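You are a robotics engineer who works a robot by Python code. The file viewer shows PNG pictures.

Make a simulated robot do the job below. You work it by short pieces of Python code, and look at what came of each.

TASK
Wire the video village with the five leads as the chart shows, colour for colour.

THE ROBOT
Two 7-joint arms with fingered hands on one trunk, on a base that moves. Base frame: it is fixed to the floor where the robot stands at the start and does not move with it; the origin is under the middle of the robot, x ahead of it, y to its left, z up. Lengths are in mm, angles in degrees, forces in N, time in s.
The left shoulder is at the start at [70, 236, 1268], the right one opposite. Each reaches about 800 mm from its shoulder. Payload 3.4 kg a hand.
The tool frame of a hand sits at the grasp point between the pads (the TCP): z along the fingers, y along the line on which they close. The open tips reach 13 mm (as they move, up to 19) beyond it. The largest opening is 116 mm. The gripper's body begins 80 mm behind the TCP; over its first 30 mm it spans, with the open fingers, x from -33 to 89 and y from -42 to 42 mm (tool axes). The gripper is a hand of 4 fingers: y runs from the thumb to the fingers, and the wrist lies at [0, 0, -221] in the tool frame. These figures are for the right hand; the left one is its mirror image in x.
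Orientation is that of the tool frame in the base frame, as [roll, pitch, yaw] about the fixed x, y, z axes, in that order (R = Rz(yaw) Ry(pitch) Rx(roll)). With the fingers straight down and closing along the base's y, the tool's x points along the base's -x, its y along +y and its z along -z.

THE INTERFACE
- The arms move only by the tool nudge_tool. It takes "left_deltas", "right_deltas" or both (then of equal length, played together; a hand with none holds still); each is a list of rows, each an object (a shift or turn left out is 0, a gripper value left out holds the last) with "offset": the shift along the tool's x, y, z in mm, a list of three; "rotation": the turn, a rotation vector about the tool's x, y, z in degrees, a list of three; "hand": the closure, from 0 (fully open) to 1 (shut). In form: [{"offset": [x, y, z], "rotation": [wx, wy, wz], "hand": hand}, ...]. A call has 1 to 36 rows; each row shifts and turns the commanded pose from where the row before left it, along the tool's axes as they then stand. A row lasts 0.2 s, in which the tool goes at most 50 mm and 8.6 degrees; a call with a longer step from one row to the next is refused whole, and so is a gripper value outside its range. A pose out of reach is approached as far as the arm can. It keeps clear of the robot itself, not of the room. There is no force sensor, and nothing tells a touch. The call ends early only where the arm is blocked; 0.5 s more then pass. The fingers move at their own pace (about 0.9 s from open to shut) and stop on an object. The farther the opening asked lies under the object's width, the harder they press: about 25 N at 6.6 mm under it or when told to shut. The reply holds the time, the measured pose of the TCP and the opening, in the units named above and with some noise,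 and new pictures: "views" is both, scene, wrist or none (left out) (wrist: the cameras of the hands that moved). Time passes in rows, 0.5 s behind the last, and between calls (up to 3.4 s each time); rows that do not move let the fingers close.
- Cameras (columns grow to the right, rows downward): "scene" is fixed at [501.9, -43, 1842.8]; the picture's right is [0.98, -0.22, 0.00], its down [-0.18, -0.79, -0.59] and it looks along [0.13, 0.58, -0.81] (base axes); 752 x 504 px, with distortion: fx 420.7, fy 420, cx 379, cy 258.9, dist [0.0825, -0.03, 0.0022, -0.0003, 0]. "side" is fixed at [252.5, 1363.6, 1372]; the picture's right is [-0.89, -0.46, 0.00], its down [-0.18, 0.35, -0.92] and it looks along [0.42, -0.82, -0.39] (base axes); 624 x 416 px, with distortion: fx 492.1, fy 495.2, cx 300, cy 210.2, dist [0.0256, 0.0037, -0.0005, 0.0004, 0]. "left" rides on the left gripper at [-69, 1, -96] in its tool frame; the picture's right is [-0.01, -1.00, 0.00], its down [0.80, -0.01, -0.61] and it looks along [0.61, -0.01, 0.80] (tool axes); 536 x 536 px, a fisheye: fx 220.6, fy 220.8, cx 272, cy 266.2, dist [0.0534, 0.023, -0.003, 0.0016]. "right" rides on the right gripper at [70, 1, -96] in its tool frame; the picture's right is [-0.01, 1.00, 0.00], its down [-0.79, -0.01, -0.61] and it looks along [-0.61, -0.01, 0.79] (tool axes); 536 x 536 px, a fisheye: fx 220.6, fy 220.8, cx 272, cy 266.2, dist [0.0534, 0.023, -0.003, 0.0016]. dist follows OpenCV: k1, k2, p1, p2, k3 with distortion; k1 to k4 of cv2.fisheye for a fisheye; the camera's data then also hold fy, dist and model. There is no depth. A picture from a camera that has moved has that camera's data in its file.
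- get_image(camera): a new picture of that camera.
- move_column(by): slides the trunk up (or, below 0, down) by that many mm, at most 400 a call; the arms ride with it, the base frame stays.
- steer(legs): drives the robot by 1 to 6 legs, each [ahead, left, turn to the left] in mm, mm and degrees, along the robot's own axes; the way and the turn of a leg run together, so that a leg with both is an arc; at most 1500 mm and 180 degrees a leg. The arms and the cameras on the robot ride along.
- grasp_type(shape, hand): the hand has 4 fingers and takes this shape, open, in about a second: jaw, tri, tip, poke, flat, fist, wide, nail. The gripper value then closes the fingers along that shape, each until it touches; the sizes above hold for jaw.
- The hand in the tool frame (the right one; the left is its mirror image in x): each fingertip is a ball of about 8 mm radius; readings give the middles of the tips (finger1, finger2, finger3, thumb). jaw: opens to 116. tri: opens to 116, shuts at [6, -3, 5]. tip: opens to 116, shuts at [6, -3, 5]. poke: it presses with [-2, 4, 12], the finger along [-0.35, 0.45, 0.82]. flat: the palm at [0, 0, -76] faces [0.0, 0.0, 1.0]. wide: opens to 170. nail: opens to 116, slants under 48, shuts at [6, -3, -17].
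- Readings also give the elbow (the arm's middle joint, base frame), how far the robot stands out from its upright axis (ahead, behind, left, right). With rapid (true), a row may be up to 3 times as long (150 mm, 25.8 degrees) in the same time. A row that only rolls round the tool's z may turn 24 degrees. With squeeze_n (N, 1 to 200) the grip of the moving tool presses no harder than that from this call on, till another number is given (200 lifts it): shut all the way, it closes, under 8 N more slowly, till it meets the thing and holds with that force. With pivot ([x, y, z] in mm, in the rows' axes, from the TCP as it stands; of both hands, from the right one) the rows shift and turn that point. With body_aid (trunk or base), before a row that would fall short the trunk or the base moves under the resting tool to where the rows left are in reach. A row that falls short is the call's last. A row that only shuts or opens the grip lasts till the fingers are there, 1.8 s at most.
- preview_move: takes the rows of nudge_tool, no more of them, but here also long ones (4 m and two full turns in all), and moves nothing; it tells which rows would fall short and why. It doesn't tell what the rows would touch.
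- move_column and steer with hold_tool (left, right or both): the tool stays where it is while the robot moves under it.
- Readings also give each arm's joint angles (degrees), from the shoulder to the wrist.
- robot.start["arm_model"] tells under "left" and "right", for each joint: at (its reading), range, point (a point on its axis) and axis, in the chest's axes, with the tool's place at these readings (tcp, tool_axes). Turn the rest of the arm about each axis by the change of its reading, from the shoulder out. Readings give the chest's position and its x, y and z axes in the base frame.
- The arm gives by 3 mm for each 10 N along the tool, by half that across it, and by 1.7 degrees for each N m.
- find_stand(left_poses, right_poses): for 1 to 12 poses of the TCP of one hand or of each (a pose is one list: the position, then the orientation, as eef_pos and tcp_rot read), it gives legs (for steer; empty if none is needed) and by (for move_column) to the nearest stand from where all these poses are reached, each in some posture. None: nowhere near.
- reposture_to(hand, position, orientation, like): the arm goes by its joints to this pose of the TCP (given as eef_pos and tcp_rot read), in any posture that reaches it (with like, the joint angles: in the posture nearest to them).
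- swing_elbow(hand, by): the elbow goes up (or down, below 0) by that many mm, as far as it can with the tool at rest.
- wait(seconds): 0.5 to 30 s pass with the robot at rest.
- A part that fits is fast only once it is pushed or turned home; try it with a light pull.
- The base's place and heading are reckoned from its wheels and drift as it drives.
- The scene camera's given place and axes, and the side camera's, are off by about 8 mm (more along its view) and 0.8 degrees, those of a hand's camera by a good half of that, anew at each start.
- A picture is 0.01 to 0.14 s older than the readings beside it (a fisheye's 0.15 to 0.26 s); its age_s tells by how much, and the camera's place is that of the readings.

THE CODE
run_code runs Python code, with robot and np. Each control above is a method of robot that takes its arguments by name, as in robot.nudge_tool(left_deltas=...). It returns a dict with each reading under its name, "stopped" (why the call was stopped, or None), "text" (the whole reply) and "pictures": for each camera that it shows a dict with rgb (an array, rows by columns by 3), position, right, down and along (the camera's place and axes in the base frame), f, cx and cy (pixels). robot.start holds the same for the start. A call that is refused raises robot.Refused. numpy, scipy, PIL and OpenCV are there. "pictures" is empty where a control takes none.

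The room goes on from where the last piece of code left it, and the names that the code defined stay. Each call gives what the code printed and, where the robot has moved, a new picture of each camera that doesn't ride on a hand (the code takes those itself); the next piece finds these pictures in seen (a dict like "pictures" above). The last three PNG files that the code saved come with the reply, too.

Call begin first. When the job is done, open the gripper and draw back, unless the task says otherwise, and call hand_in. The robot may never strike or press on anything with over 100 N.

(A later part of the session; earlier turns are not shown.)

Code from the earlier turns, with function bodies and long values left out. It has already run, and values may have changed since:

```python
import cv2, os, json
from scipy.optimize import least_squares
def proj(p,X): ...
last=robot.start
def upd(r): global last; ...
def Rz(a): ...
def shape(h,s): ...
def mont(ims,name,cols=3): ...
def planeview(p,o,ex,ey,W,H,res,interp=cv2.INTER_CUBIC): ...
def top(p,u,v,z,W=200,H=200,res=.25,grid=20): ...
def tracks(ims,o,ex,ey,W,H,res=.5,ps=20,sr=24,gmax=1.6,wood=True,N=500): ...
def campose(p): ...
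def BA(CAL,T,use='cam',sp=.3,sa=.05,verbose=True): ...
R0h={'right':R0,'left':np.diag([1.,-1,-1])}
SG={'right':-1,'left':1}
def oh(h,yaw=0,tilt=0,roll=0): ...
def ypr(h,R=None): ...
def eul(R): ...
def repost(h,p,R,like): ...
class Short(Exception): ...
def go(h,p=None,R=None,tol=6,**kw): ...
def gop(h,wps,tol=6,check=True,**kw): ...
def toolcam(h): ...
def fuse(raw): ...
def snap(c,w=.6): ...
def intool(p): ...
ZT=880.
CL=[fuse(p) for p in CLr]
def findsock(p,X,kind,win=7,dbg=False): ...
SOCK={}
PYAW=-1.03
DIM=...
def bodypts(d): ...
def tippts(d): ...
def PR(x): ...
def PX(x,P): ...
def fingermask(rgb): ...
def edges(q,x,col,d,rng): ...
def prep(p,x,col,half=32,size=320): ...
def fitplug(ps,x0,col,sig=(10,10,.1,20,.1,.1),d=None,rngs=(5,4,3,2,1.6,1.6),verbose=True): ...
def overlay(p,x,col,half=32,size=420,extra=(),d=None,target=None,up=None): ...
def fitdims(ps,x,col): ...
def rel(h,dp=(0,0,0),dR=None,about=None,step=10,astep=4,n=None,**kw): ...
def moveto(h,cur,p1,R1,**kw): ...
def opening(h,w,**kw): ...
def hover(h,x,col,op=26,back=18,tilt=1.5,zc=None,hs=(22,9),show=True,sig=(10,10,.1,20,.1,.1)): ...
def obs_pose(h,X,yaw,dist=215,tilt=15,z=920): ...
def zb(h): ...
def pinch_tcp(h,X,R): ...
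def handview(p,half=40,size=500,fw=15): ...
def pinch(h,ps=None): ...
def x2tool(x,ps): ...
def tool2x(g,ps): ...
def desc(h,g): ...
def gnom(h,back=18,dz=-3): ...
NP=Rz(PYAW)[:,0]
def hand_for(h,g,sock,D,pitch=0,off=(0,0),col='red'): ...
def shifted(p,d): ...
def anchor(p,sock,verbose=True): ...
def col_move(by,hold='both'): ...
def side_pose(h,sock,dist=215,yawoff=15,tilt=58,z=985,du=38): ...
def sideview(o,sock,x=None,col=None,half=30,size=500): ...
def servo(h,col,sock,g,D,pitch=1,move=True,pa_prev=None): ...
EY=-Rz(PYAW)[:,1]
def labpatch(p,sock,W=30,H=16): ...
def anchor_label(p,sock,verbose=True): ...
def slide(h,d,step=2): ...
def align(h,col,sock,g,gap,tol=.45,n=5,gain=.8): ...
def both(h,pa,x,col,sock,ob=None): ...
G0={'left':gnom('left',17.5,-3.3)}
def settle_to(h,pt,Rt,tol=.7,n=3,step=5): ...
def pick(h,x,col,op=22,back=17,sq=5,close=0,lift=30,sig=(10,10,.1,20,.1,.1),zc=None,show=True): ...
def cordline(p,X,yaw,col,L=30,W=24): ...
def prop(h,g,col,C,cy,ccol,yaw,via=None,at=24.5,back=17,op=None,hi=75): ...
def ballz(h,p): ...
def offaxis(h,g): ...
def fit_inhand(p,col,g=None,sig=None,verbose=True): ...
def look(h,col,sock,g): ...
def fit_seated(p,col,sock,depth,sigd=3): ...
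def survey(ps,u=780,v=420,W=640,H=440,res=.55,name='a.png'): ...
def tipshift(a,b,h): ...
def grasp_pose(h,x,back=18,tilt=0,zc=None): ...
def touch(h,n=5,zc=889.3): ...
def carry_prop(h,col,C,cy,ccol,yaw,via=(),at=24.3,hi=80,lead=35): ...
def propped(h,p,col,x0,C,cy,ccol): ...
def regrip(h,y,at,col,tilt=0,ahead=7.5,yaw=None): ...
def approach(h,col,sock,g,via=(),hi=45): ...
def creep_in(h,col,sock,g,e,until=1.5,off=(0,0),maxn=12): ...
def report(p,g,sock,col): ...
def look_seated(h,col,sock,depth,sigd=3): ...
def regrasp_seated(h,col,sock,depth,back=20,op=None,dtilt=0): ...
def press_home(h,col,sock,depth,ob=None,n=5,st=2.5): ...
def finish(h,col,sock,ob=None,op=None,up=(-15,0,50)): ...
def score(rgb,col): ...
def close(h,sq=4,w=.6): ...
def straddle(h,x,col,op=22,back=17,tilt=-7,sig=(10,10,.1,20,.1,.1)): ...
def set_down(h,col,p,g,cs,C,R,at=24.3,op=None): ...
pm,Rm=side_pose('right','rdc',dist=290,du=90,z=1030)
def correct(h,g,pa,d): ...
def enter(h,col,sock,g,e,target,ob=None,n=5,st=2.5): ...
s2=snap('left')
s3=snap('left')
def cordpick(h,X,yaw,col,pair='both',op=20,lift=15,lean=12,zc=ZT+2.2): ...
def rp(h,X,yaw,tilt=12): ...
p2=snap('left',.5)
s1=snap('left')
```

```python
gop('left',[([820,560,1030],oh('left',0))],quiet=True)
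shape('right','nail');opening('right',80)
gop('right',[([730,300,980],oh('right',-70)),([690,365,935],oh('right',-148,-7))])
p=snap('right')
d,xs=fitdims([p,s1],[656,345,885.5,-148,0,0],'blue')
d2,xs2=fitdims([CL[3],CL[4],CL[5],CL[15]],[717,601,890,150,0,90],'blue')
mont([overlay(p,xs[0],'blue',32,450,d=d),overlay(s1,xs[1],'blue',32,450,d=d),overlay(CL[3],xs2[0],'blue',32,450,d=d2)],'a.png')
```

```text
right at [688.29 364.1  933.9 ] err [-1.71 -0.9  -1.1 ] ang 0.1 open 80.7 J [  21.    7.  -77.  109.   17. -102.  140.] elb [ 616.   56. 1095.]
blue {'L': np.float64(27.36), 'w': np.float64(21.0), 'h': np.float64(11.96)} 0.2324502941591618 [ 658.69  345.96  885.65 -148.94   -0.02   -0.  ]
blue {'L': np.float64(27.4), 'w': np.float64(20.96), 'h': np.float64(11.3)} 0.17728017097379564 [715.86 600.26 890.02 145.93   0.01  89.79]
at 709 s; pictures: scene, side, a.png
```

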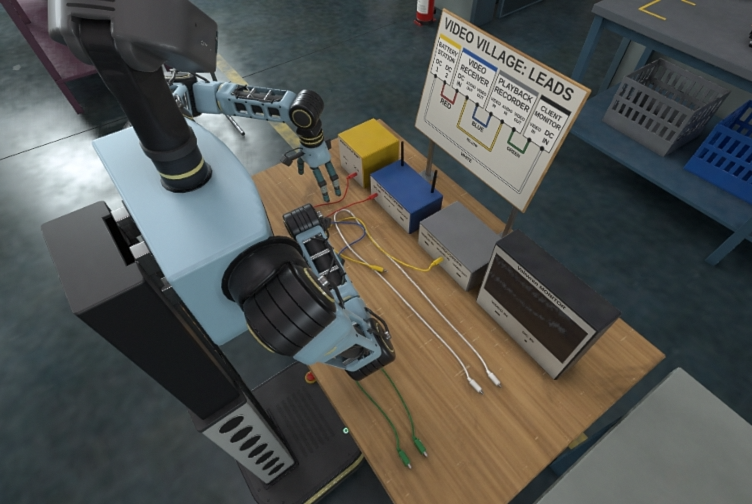

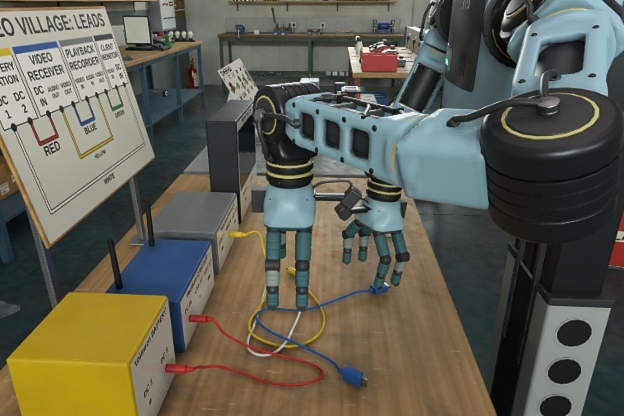

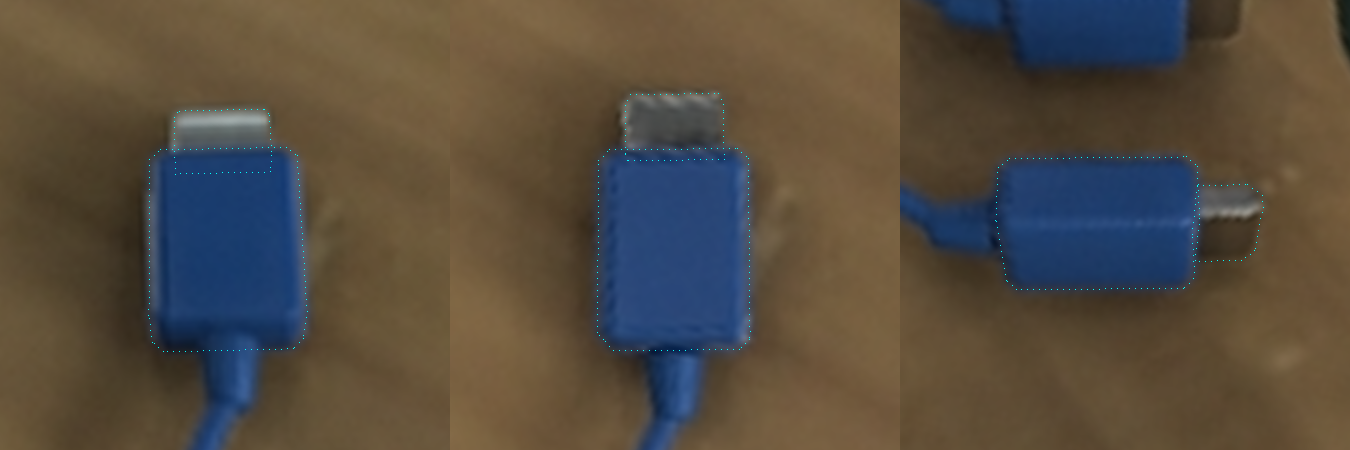

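```python
for c in('blue','green'): DIM[c].update(L=27.4,w=21,h=11.2)
x=xs[0].copy();x[2]=885.6
x,p=straddle('right',x,'blue',op=31,back=17,tilt=0)
rel('right',(0,0,1));opening('right',11,squeeze_n=8);upd(robot.wait(seconds=.6))
rel('right',(0,0,24),step=8);p=snap('right',.5);g=fit_inhand(p,'blue',verbose=True);print(last['right_fingertips'])
p2=snap('right',2);g2=fit_inhand(p2,'blue',verbose=True)
mont([overlay(p,tool2x(g,p['pose']),'blue',32,450),overlay(p2,tool2x(g2,p2['pose']),'blue',32,450)],'a.png')
```

```text
blue fit [ 657.15  345.3   885.62 -148.68   -0.01   -0.01] n [84] rms 0.23 mean -0.01
  to grasp [ -1.03  -1.06 -23.42] ypr [-148.87    0.27   -0.32]
blue fit [ 657.61  345.36  885.43 -147.87    0.05    0.01] n [75] rms 0.34 mean 0.14
  to grasp [-0.54  0.87 -4.77] ypr [-148.87    0.15    0.13]
  touch [891.8 889.3 889.7]
blue fit [ 655.88  344.81  884.68 -149.19    0.08    0.01] n [71] rms 0.24 mean 0.12
  pinch in plug frame [-18.93  -0.85   4.75]
  in hand: pinch at [-18.73   0.46   7.91] yaw -1.3 pitch 5.4 roll 0.7 n 54 rms 0.23
[[17.8, 13.0, -17.4], [-19.2, 16.1, -17.3], [-18.9, -16.2, -16.5], [19.4, -14.1, -17.1]]
  in hand: pinch at [-18.45   0.31   6.64] yaw -0.4 pitch 4.3 roll 1.7 n 51 rms 0.16
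at 724 s; pictures: scene, side, b.png, a.png
```

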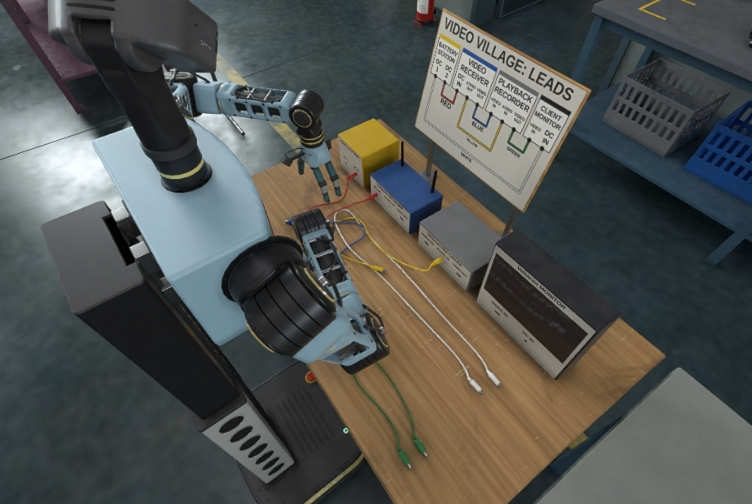

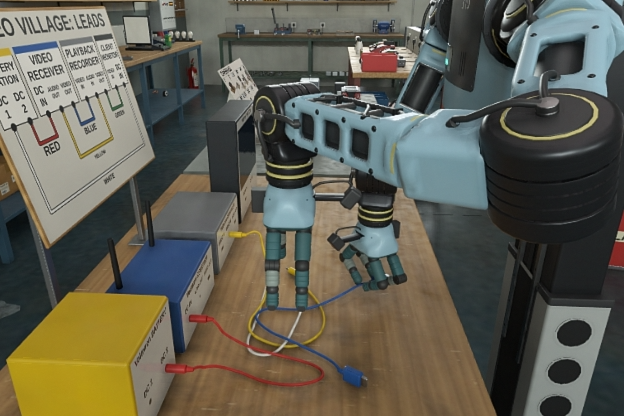

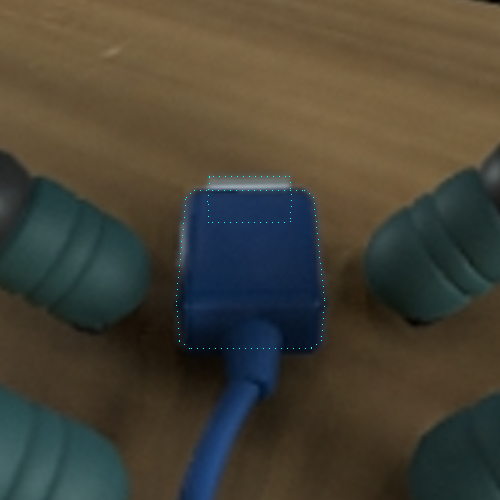

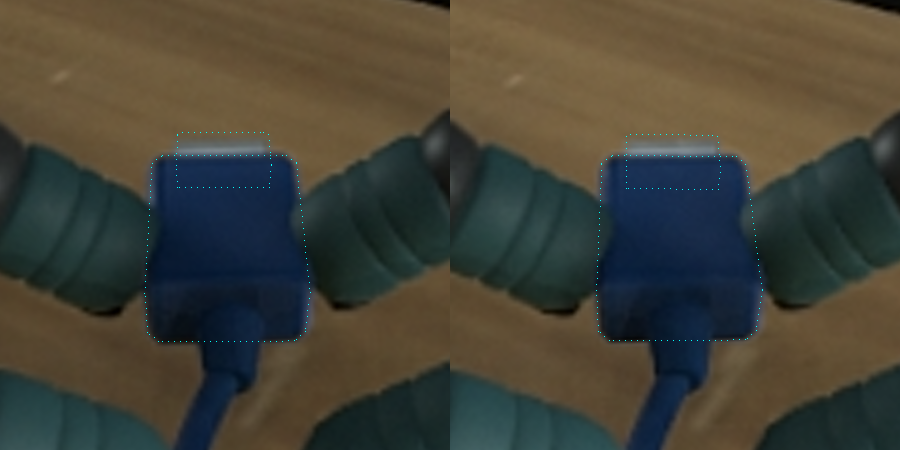

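```python
def rob(r,s): return np.sign(r)*s*np.sqrt(2*(np.sqrt(1+(r/s)**2)-1))
def eres(q,y,e,scale=None):
    P=np.array([a[0] for a in e]);P=P if scale is None else P*scale
    return ((proj(q,PX(y,P))-np.array([a[2] for a in e]))*np.array([a[1] for a in e])).sum(1)/e[0][3]*np.sqrt([a[4] for a in e])
def toolview(p):
    q=intool(p);M=R0h[p['name']]
    for k in('position','right','down','along'): q[k]=M@q[k]
    return q
def fit_inhand(p,col,g=None,sig=None,verbose=False):
    h=p['name'];q=toolview(p);M=R0h[h];Z=(np.zeros(3),M)
    x0=tool2x(G0[h],Z);xs=x0.copy() if g is None else tool2x(g,Z);d=DIM[col]
    pin=M@np.array([19*SG[h],0,zb(h)]);o0=offaxis(h,G0[h]);qq=prep(q,xs,col);y=xs.copy()
    for rng in(3,2,1.6,1.6):
        e=edges(qq,y,col,d,rng)
        def f(y):
            o=PR(y).T@(pin-y[:3]);r=[.3*np.array([(o[0]-o0[0])/1.,(o[1])/3,(o[2]-o0[2])/.35,(y[3]-x0[3])/10,(y[4]-x0[4])/4,(y[5]-x0[5])/(3 if d['box'] else .1)])]
            if e: r.append(rob(eres(qq,y*1,e,[1,y[6],y[6]])-.08,.3*rng/1.6))
            return np.concatenate(r+[[.3*(y[6]-1)/.02]])
        s=least_squares(f,np.r_[y[:6],1]);y=s.x[:6]
    g2=x2tool(y,Z)
    if verbose: print('  in hand: pinch at',offaxis(h,g2),'yaw %.1f pitch %.1f roll %.1f n %d rms %.2f scale %.3f'%(y[3],y[4],y[5],len(e),np.sqrt(np.mean(s.fun[6:]**2)) if e else 0,s.x[6]))
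    if len(e)<10: raise Short('plug not seen in the hand')
    return g2
M=R0h['right'];pin=M@np.array([-19,0,-17.6]);d=dict(DIM['blue'])
y=np.r_[pin+[17.5,0,-3.8],0,0,0];qs=[prep(toolview(k),y,'blue') for k in(p,p2)]
for it in range(4):
    E=[edges(q,y,'blue',d,2.5-it*.3) for q in qs]
    def f(z):
        yy=y.copy();yy[[0,1,3]]+=z[3:]
        return np.concatenate([rob(eres(q,yy,e,z[:3])-.08,.3) for q,e in zip(qs,E)]+[[(z[0]*d['L']-27.2)*3,(z[2]*d['h']-11)*1]])
    s=least_squares(f,[1,1,1,0,0,0]);y[[0,1,3]]+=s.x[3:]
    for k,v in zip('Lwh',s.x[:3]): d[k]*=v
print(d,y[:3]-pin,y[3],np.std(s.fun))
for c in('blue','green'): DIM[c].update(L=d['L'],w=d['w'],h=d['h'])
G0['right']=x2tool(y,(np.zeros(3),M));g=fit_inhand(p2,'blue',verbose=True)
g,pa,x,e=approach('right','blue','pvi',g,via=[([690,350,945],oh('right',-140)),([730,320,975],oh('right',-70)),([820,290,975],oh('right',-10))],hi=50)
both('right',pa,x,'blue','pvi')
```

```text
{'L': np.float64(27.25291016845522), 'w': np.float64(19.935561579812575), 'h': np.float64(11.48230858387822), 'box': True, 'tip': 9, 'tw': 14, 'th': 4.5, 'b': 1.5} [15.74 -0.51 -3.8 ] -1.2379171145987422 0.21790278095721335
  in hand: pinch at [-15.96   0.1    3.76] yaw -0.8 pitch 0.6 roll 0.7 n 51 rms 0.09 scale 1.005
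right at [898.64 273.07 907.4 ] err [-1.14 -3.54  1.01] ang 0.2 open 11.6 J [ 57.  12. -85.  73.  60. -79. -28.] elb [ 740.   23. 1206.]
  tip [-32.7  -1.6   2. ] ypr 0.7 1.5 -1.1 pinch [-16.1   0.1   3.8]
  tip [-17.5   1.2   0.1] ypr -0.6 0.0 -0.3 pinch [-16.1  -0.    3.7]
at 733 s; pictures: scene, side, a.png
```

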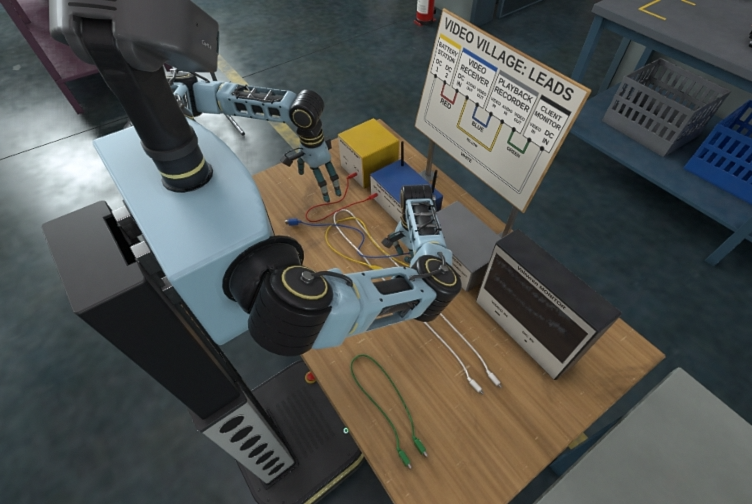

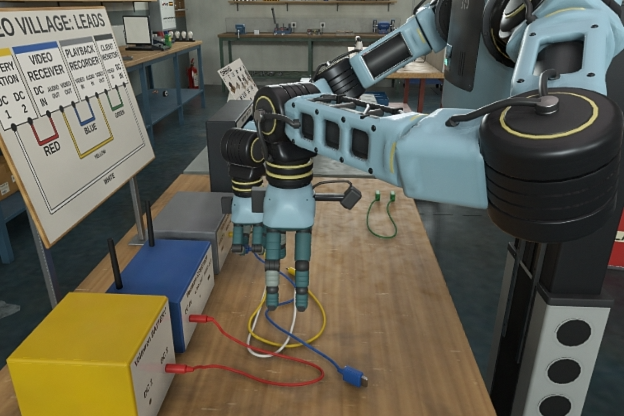

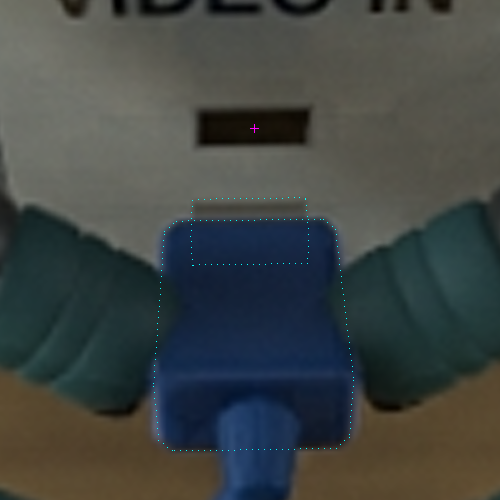

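```python
shape('left','jaw');opening('left',25)
poL,RoL=side_pose('left','pvi',z=990);pmL,RmL=side_pose('left','pvi',dist=290,du=90,z=1035)
gop('left',[(pmL,RmL),(poL,RoL)],step=35,quiet=True)
g,pa,x,e=look('right','blue','pvi',g)
g,pa,x,e=creep_in('right','blue','pvi',g,e,until=-5.5)
both('right',pa,x,'blue','pvi','left')
```

```text
left at [895.07 400.8  940.5 ] err [1.77 4.79 5.43] ang 0.4 open 25.7 J [  69.   52. -118.   91.    3.   23. -127.] elb [ 684.  726. 1271.]
  tip [-17.5   0.5   0.4] ypr -0.4 0.4 -0.2 pinch [-16.1   0.1   3.8]
  tip [-11.7   0.8  -0.9] ypr -0.3 0.6 0.0 pinch [-16.1   0.1   3.8]
  tip [-6.6 -0.3  0.6] ypr -0.5 0.7 -0.2 pinch [-16.    0.1   3.8]
  tip [-4.7  0.3  0.7] ypr -0.3 1.0 0.1 pinch [-16.    0.1   3.8]
at 748 s; pictures: scene, side, a.png
```

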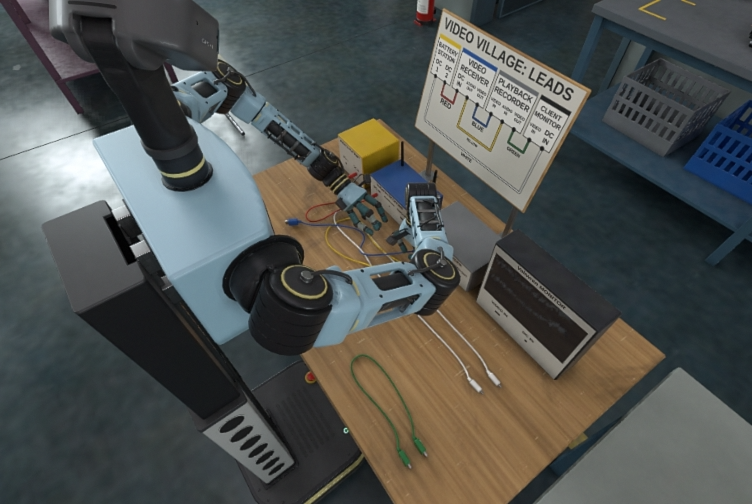

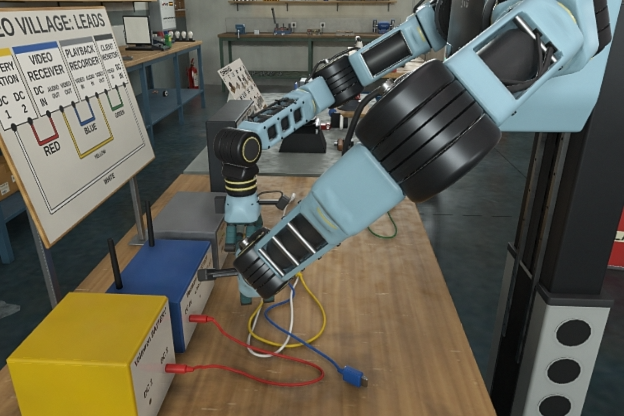

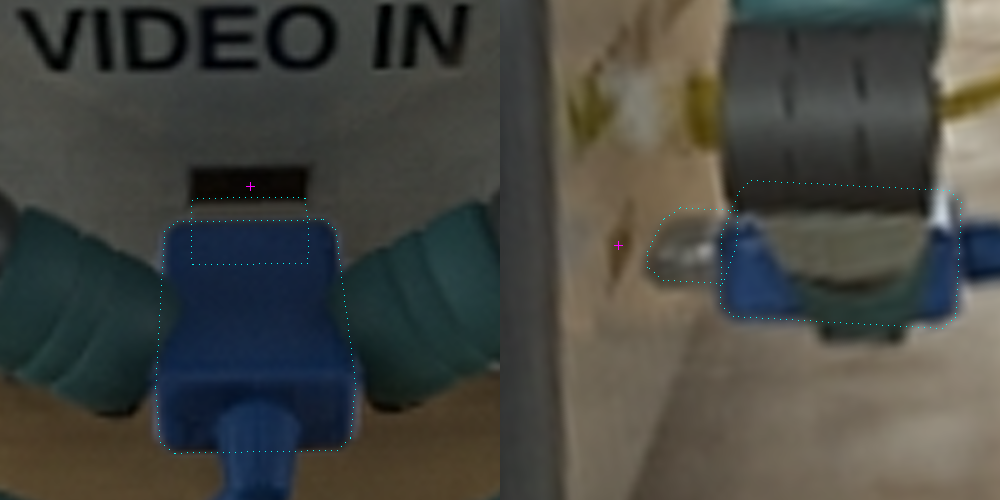

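```python
opening('right',10,squeeze_n=14)
g,pa,x,e=creep_in('right','blue','pvi',g,e,until=-1.5)
g,pa,x,e,im2=enter('right','blue','pvi',g,e,4.5,'left')
mont(im2[-3:]+[overlay(pa,x,'blue',30,400,extra=[SOCK['pvi']])],'a.png',4)
```

```text
tip [-2.5  0.2  0. ] ypr -0.4 0.2 0.2 pinch [-15.4   0.1   3.9]
  tip [-0.5  0.8  0.2] ypr -0.4 0.3 0.4 pinch [-15.3  -0.    3.8]
  tip [1.4 0.3 1.6] ypr -0.1 5.1 0.9 pinch [-15.3   0.    3.8]
  tip [2.6 0.2 1.3] ypr 0.2 5.1 1.2 pinch [-15.3  -0.    3.8]
  tip [ 4.3 -0.8  1.1] ypr -3.3 6.7 -1.4 pinch [-15.1  -0.1   3.6]
  tip [ 6.6  1.1 -2.7] ypr 0.8 -1.4 2.4 pinch [-15.   -0.1   3.8]
at 758 s; pictures: scene, side, a.png
```

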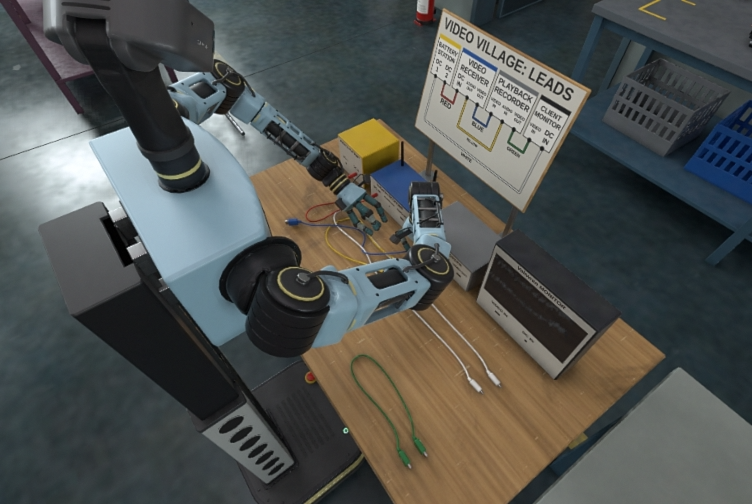

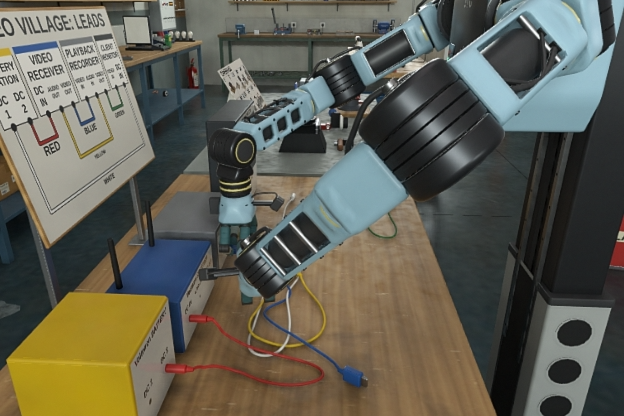

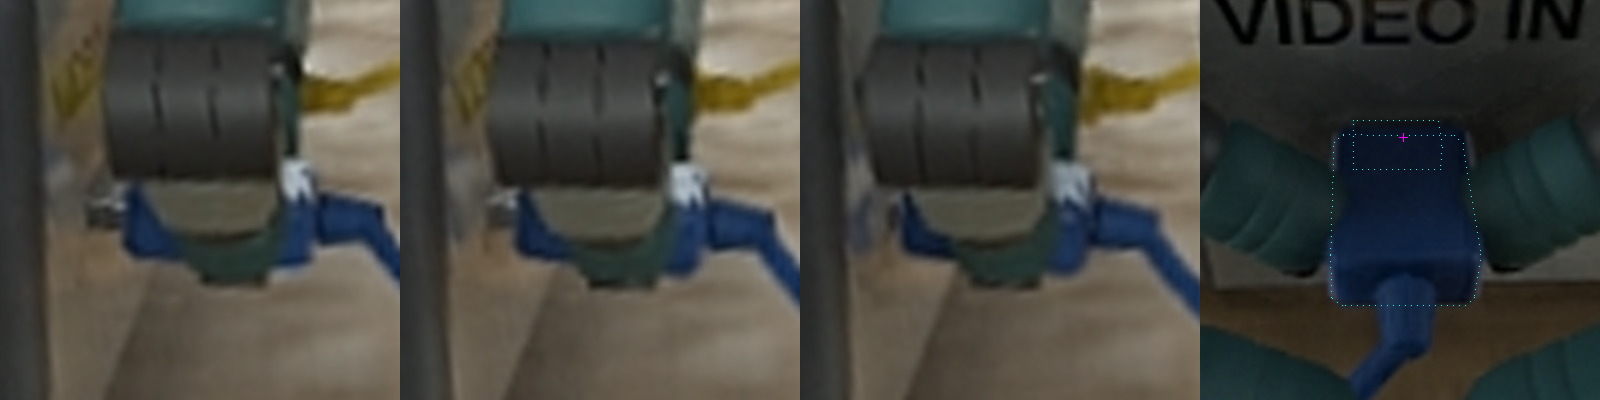

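```python
def fit_seated(p,col,sock,depth,sigd=3):
    d=DIM[col];x0=np.r_[SOCK[sock]-NP*(d['tip']-depth),PYAW,0,0];qq=prep(p,x0,col);y=x0.copy()
    for rng in(4,3,2,1.6,1.6):
        e=edges(qq,y,col,d,rng)
        def f(y):
            o=PR(y).T@(SOCK[sock]-y[:3]);r=[.3*np.array([(o[0]-d['tip']+depth)/sigd,o[1]/.4,(o[2])/.2,(y[3]-PYAW)/2,(y[4])/1.5,y[5]/(1.5 if d['box'] else .1),(y[6]-1)/.02])]
            if e: r.append(rob(eres(qq,y,e,[1,y[6],y[6]])-.08,.3*rng/1.6))
            return np.concatenate(r)
        s=least_squares(f,np.r_[y[:6],1]);y=s.x[:6]
    o=PR(y).T@(SOCK[sock]-y[:3]);print('  seated: gap %.1f side %.1f/%.1f yaw %.1f pitch %.1f n %d rms %.2f'%(o[0],o[1],o[2],y[3]-PYAW,y[4],len(e),np.sqrt(np.mean(s.fun[7:]**2)) if e else 0),end=';')
    return y
slide('right',(-.5,0,0))
pa,y=regrasp_seated('right','blue','pvi',6.5,dtilt=8,op=29)
both('right',pa,y,'blue','pvi','left')
```

```text
seated: gap 1.0 side -0.2/-0.2 yaw 0.5 pitch 0.4 n 75 rms 0.25;  pinch from face -13.9, from socket axis [-15.    0.1   0.6]
  seated: gap 0.5 side -0.1/-0.2 yaw 0.3 pitch 1.5 n 65 rms 0.25;  pinch from face -21.1, from socket axis [-21.6   0.2  -0.2]
at 763 s; pictures: scene, side, a.png
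```

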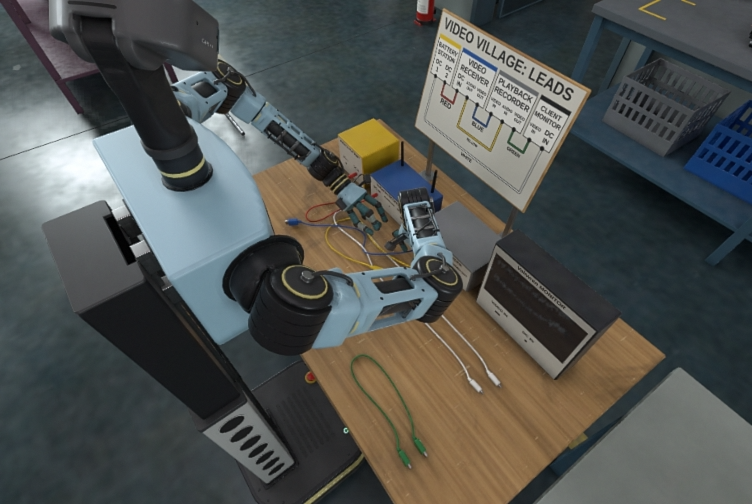

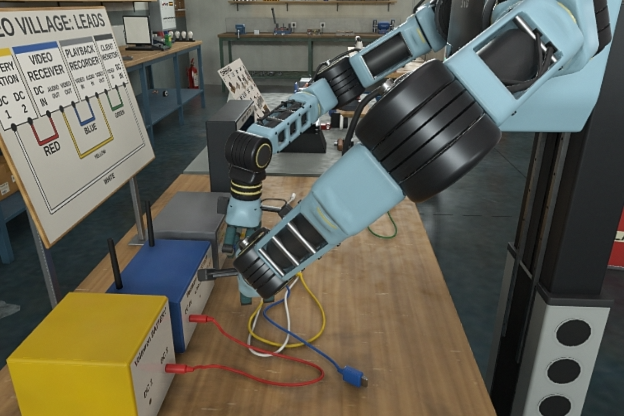

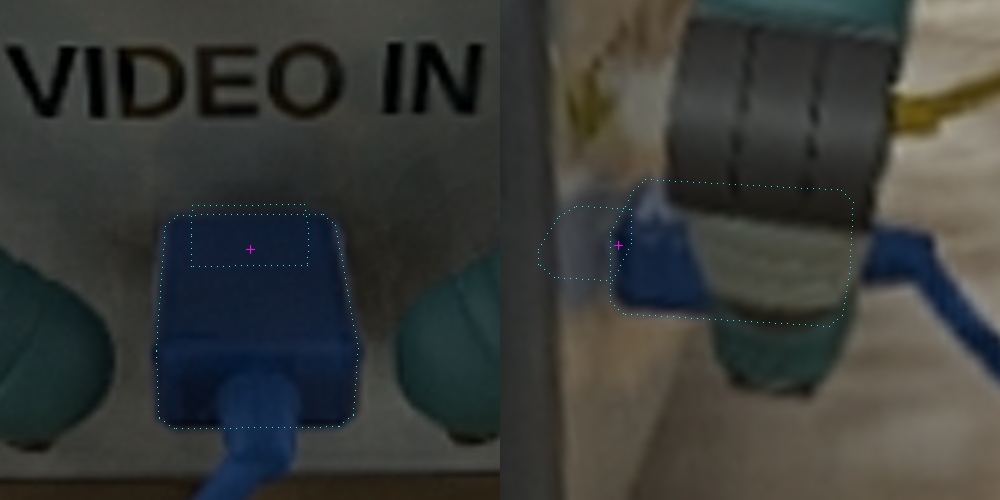

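```python
def press_fixed(h,col,sock,depth,ob,n=3,st=2.5):
    ims=[sideview(snap(ob,0),sock,size=400)] if ob else []
    for i in range(n):
        slide(h,(st,0,0),step=2.5);pa,y,o,ax=look_seated(h,col,sock,depth,2)
        if ob: ims.append(sideview(snap(ob,0),sock,size=400))
    mont(ims[:1]+ims[1:][-2:]+[overlay(pa,y,col,30,400,extra=[SOCK[sock]])],'b.png',4)
def finish(h,col,sock,ob=None,op=None,up=(-15,0,50),relax=3):
    T=DIM[col]['tip'];slide(h,(-relax,0,0))
    opening(h,max(0,DIM[col]['w']-11),squeeze_n=2.5);upd(robot.wait(seconds=.5))
    slide(h,(-4,0,0),step=2.5);pa,y,o,ax=look_seated(h,col,sock,T)
    opening(h,op or DIM[col]['w']+20);p1=snap(h,.5);rel(h,up,step=8);p2=snap(h,.5)
    ims=[handview(p1,45,400),handview(p2,60,400)]
    if ob: ims.append(sideview(snap(ob,0),sock,size=400))
    mont(ims,'a.png',4)
opening('right',6,squeeze_n=30);upd(robot.wait(seconds=.5))
press_fixed('right','blue','pvi',8.5,'left',3)
finish('right','blue','pvi','left',op=34,relax=6)
```

```text
seated: gap 0.1 side -0.1/-0.1 yaw 1.2 pitch -0.1 n 39 rms 0.23;  pinch from face -21.0, from socket axis [-21.2   0.1   0.2]
  seated: gap -0.5 side -0.0/-0.1 yaw -0.3 pitch 0.3 n 39 rms 0.25;  pinch from face -20.5, from socket axis [-20.    0.5   0.2]
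  seated: gap -0.3 side -0.2/-0.1 yaw -0.5 pitch -1.2 n 30 rms 0.17;  pinch from face -19.3, from socket axis [-19.    0.6  -0.5]
  seated: gap 0.5 side -0.2/-0.1 yaw 0.3 pitch 2.3 n 42 rms 0.28;  pinch from face -20.8, from socket axis [-21.3   0.2   0.8]
at 777 s; pictures: scene, side, b.png, a.png
```

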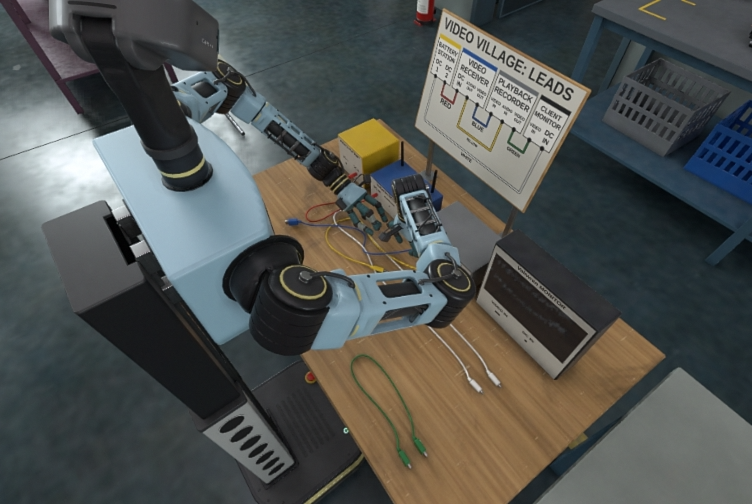

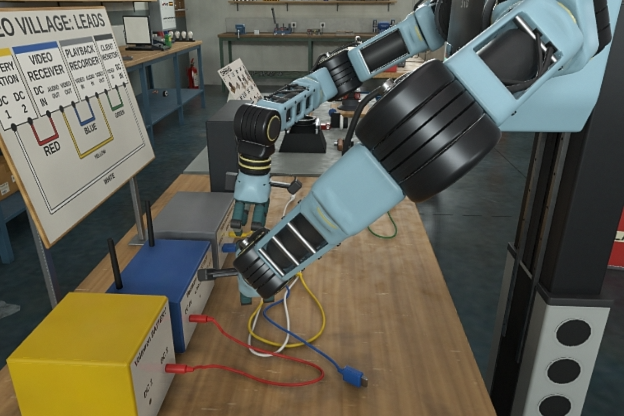

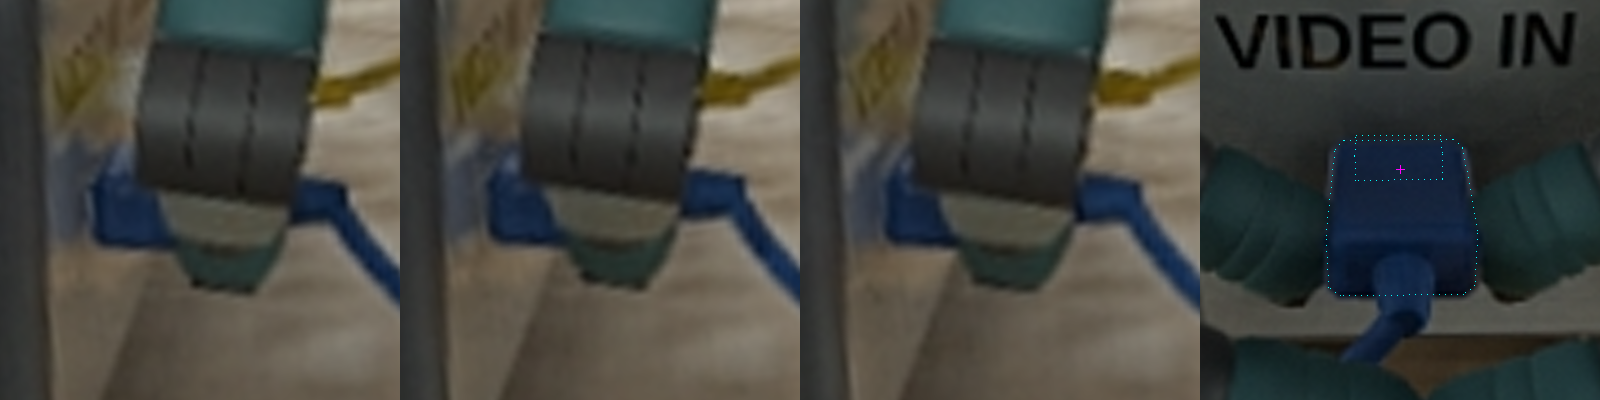

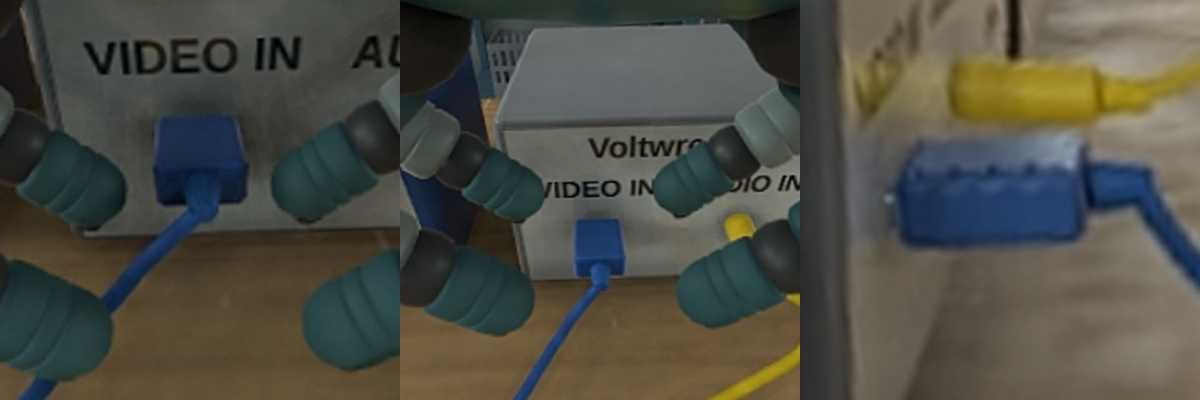

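```python
def gapview(p,sock,size=400,half=28):
    return planeview(p,SOCK[sock]-NP*14,EY,-NP,2*half,2*half,2*half/size)
o=snap('left');a1=sideview(o,'pau',size=450);a2=sideview(o,'pvi',size=450)
gop('left',[(pmL,RmL),([830,560,1030],oh('left',0))],step=35,quiet=True)
opening('right',116)
# camera toward the panel, straight above the plugs
gop('right',[([860,245,1010],oh('right',0)),([850,245,1010],oh('right',-90)),([870,243,1000],oh('right',-165))],quiet=False)
p=snap('right');print(p['position'])
mont([a1,a2,planeview(p,(SOCK['pau']+SOCK['pvi'])/2-NP*18,EY,-NP,110,75,1/6)],'a.png',3)
```

```text
left at [ 829.02  557.39 1026.5 ] err [-0.98 -2.61 -3.5 ] ang 0.2 open 25.7 J [  87.   70. -106.  122.   78.  -74.  -35.] elb [ 635.  776. 1337.]
right at [ 869.33  242.76 1001.1 ] err [-0.67 -0.24  1.1 ] ang 0.3 open 116.0 J [  44.   20.  -60.   99.   48. -103.  137.] elb [ 701.  -13. 1171.]
[ 936.76  257.95 1095.47]
at 791 s; pictures: scene, side, a.png
```

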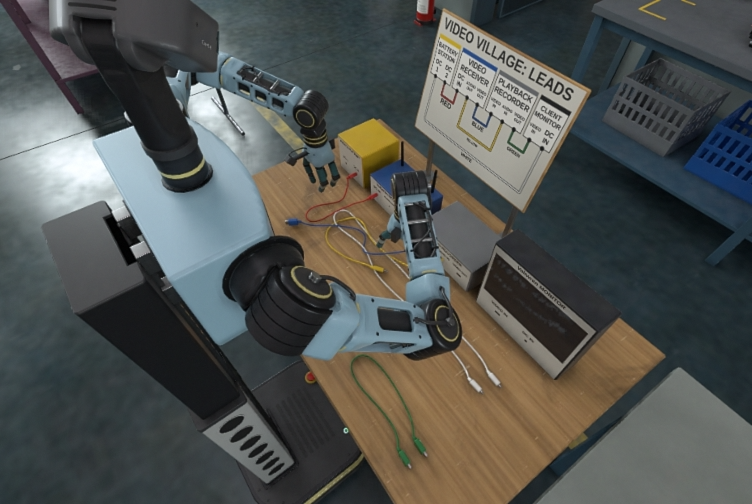

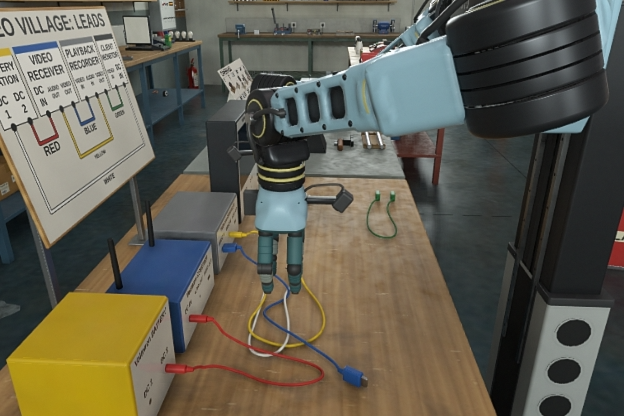

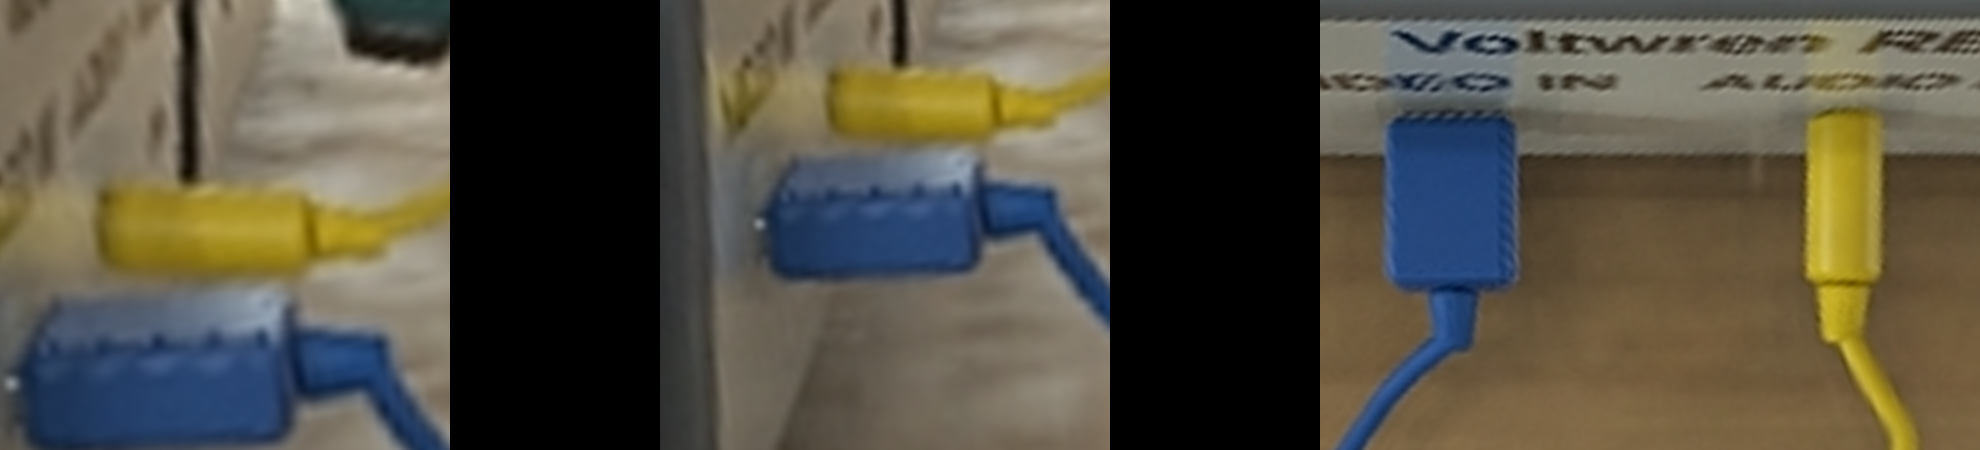

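```python
def regrip_from_above(h,col,sock,gap=0,tilt=8,back=20):
    R=oh(h,PYAW,tilt);t=pinch_tcp(h,SOCK[sock]-NP*(gap+back),R)
    opening(h,DIM[col]['w']+12);gop(h,[(t+[-12,0,55],R)],quiet=True)
    p=snap(h,.5);moveto(h,p['pose'],t+[-3,0,12],R,step=10);p=snap(h,.5);moveto(h,p['pose'],t,R,step=4)
    return regrasp_seated(h,col,sock,DIM[col]['tip']-gap,back=back,op=DIM[col]['w']+9)
gop('right',[([850,245,1010],oh('right',-90)),([880,260,1010],oh('right',0))],quiet=True)
pa,y=regrip_from_above('right','blue','pvi',1)
gop('left',[(pmL,RmL),(poL,RoL)],step=35,quiet=True)
opening('right',6,squeeze_n=30);upd(robot.wait(seconds=.5))
press_fixed('right','blue','pvi',8.5,'left',3,st=3)
slide('right',(-3,0,0));opening('right',34);slide('right',(-5,0,0));rel('right',(-10,0,50),step=8)
o=snap('left');mont([sideview(o,'pvi',size=450)],'a.png')
```

```text
seated: gap 0.9 side 0.0/-0.1 yaw -1.2 pitch -1.8 n 66 rms 0.22;  pinch from face -20.3, from socket axis [-21.1  -0.9   0. ]
  seated: gap 0.7 side 0.2/-0.1 yaw -1.7 pitch -1.8 n 66 rms 0.20;  pinch from face -20.5, from socket axis [-21.1  -0.9   0. ]
  seated: gap 1.3 side -0.0/-0.0 yaw -1.6 pitch -2.7 n 69 rms 0.20;  pinch from face -19.8, from socket axis [-21.1   0.6  -0.6]
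  seated: gap 1.1 side -0.5/-0.0 yaw -0.8 pitch -3.1 n 72 rms 0.18;  pinch from face -18.9, from socket axis [-20.    0.6  -0.3]
left at [893.68 394.   932.4 ] err [ 0.38 -2.01 -2.67] ang 0.4 open 25.7 J [  69.   51. -118.   91.    3.   22. -127.] elb [ 689.  725. 1267.]
  seated: gap 1.1 side -0.5/-0.0 yaw -2.4 pitch -1.5 n 32 rms 0.14;  pinch from face -18.7, from socket axis [-19.8   0.5  -0.1]
  seated: gap 1.1 side -0.3/-0.0 yaw -0.3 pitch -0.5 n 35 rms 0.23;  pinch from face -18.7, from socket axis [-19.7   0.1   0.1]
  seated: gap 0.1 side -0.4/-0.1 yaw 0.4 pitch -0.7 n 28 rms 0.15;  pinch from face -18.2, from socket axis [-18.3   0.1   0.1]
at 823 s; pictures: scene, side, b.png, a.png
```

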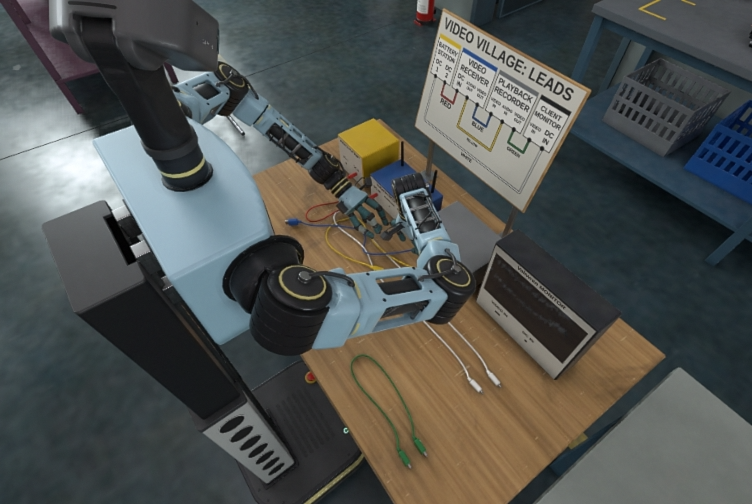

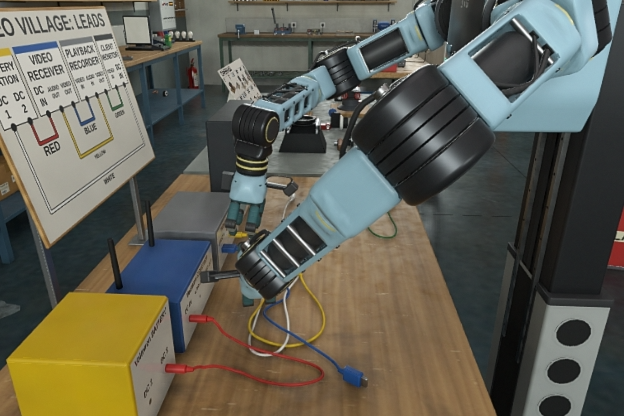

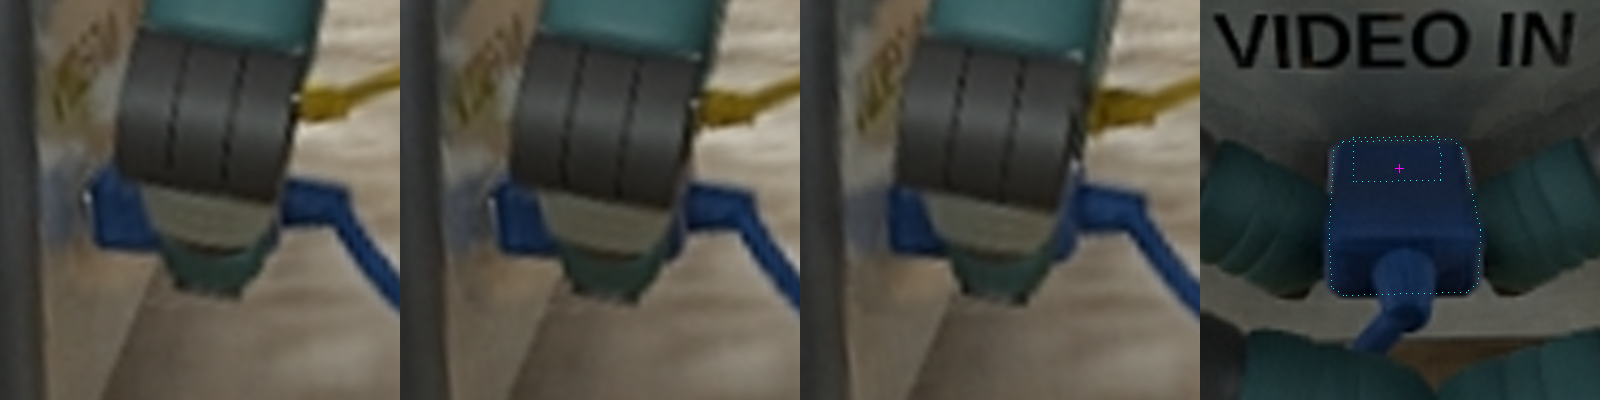

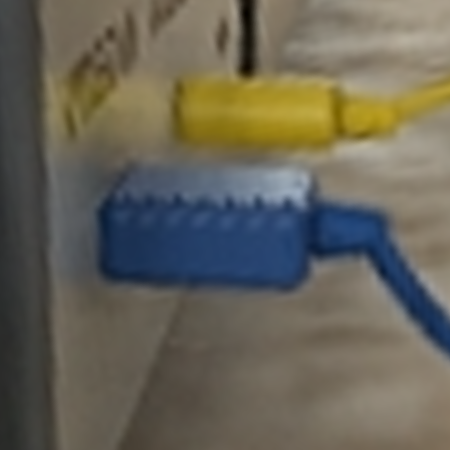

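```python
gop('right',[([840,170,1020],oh('right',0))],quiet=True)
gop('left',[(pmL,RmL),([850,500,1040],oh('left',0))],step=35,quiet=True)
opening('left',116);s1=snap('left')
go('left',[780,600,990],oh('left',0),quiet=True);s2=snap('left')
go('left',[880,380,1040],oh('left',0),quiet=True);s3=snap('left')
survey([s1,s2,s3],820,440,460,320,.45)
```

```text
right at [ 836.81  170.43 1022.3 ] err [-3.19  0.43  2.3 ] ang 0.2 open 33.4 J [ 62.  43. -80. 115.  68. -90. -20.] elb [ 705. -110. 1256.]
left at [ 848.83  502.33 1042.1 ] err [-1.17  2.33  2.1 ] ang 0.5 open 25.7 J [  86.   59. -102.  118.   81.  -77.  -28.] elb [ 680.  747. 1335.]
at 839 s; pictures: scene, side, a.png
```

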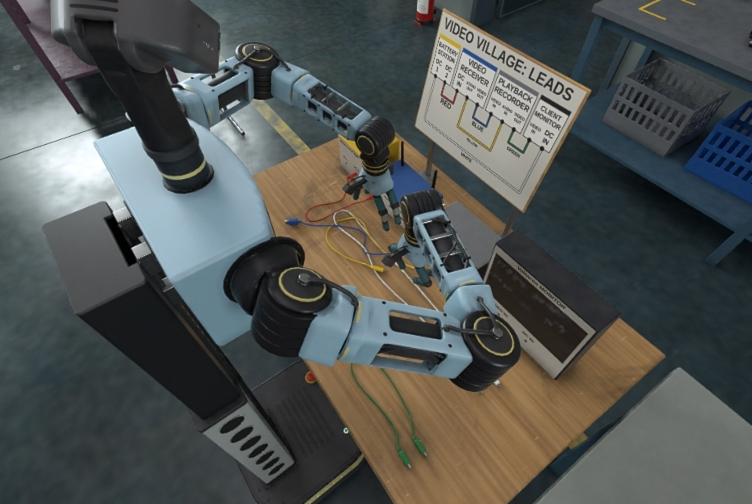

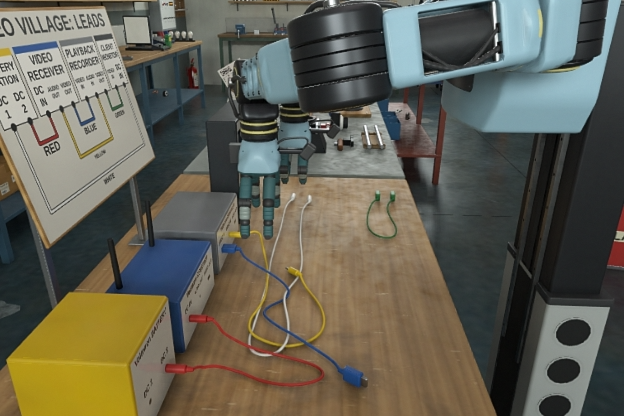

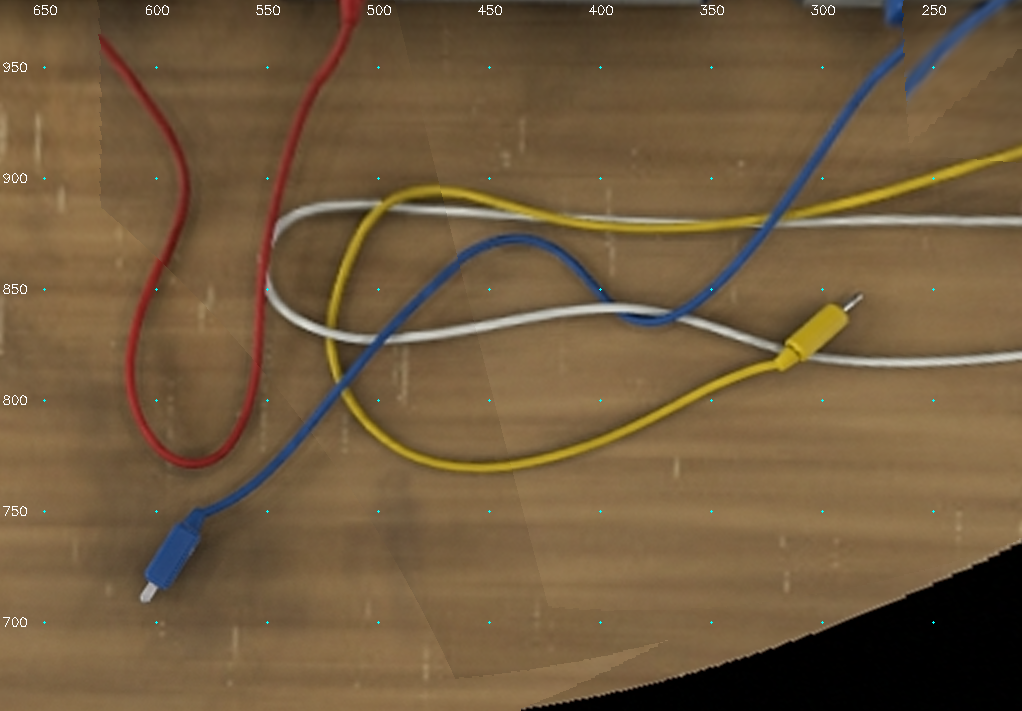

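```python
def tipover(h,x,col,side=1,zb_=897.5,travel=(-21,9)):
    yaw=(x[3]-90*side+180)%360-180;R=oh(h,yaw,-4);ax=Rz(yaw)[:,0];c=PX(x,(-13,0,0));c[2]=zb_
    if last[h+'_shape']!='jaw': shape(h,'jaw')
    opening(h,3,squeeze_n=8)
    t0=pinch_tcp(h,c+ax*travel[0],R);gop(h,[(t0+[0,0,50],R),(t0+[0,0,12],R)],quiet=True)
    p=snap(h,.5);moveto(h,p['pose'],t0,R,step=5);p0=snap(h,.5)
    moveto(h,p0['pose'],pinch_tcp(h,c+ax*travel[1],R),R,step=4);p1=snap(h,.5)
    rel(h,-ax*8+[0,0,45],step=12);opening(h,70);p2=snap(h,.5)
    mont([handview(p0,50,400),handview(p1,50,400),top(p2,c[0],c[1],886,100,100,.25)],'a.png');return p2
x=fitplug([s2],[717,601,890.2,147,0,90],'blue')
p=tipover('left',x,'blue',1)
```

```text
blue fit [717.33 600.98 890.26 146.85   0.    90.  ] n [68] rms 0.39 mean -0.35
at 855 s; pictures: scene, side, a.png
```

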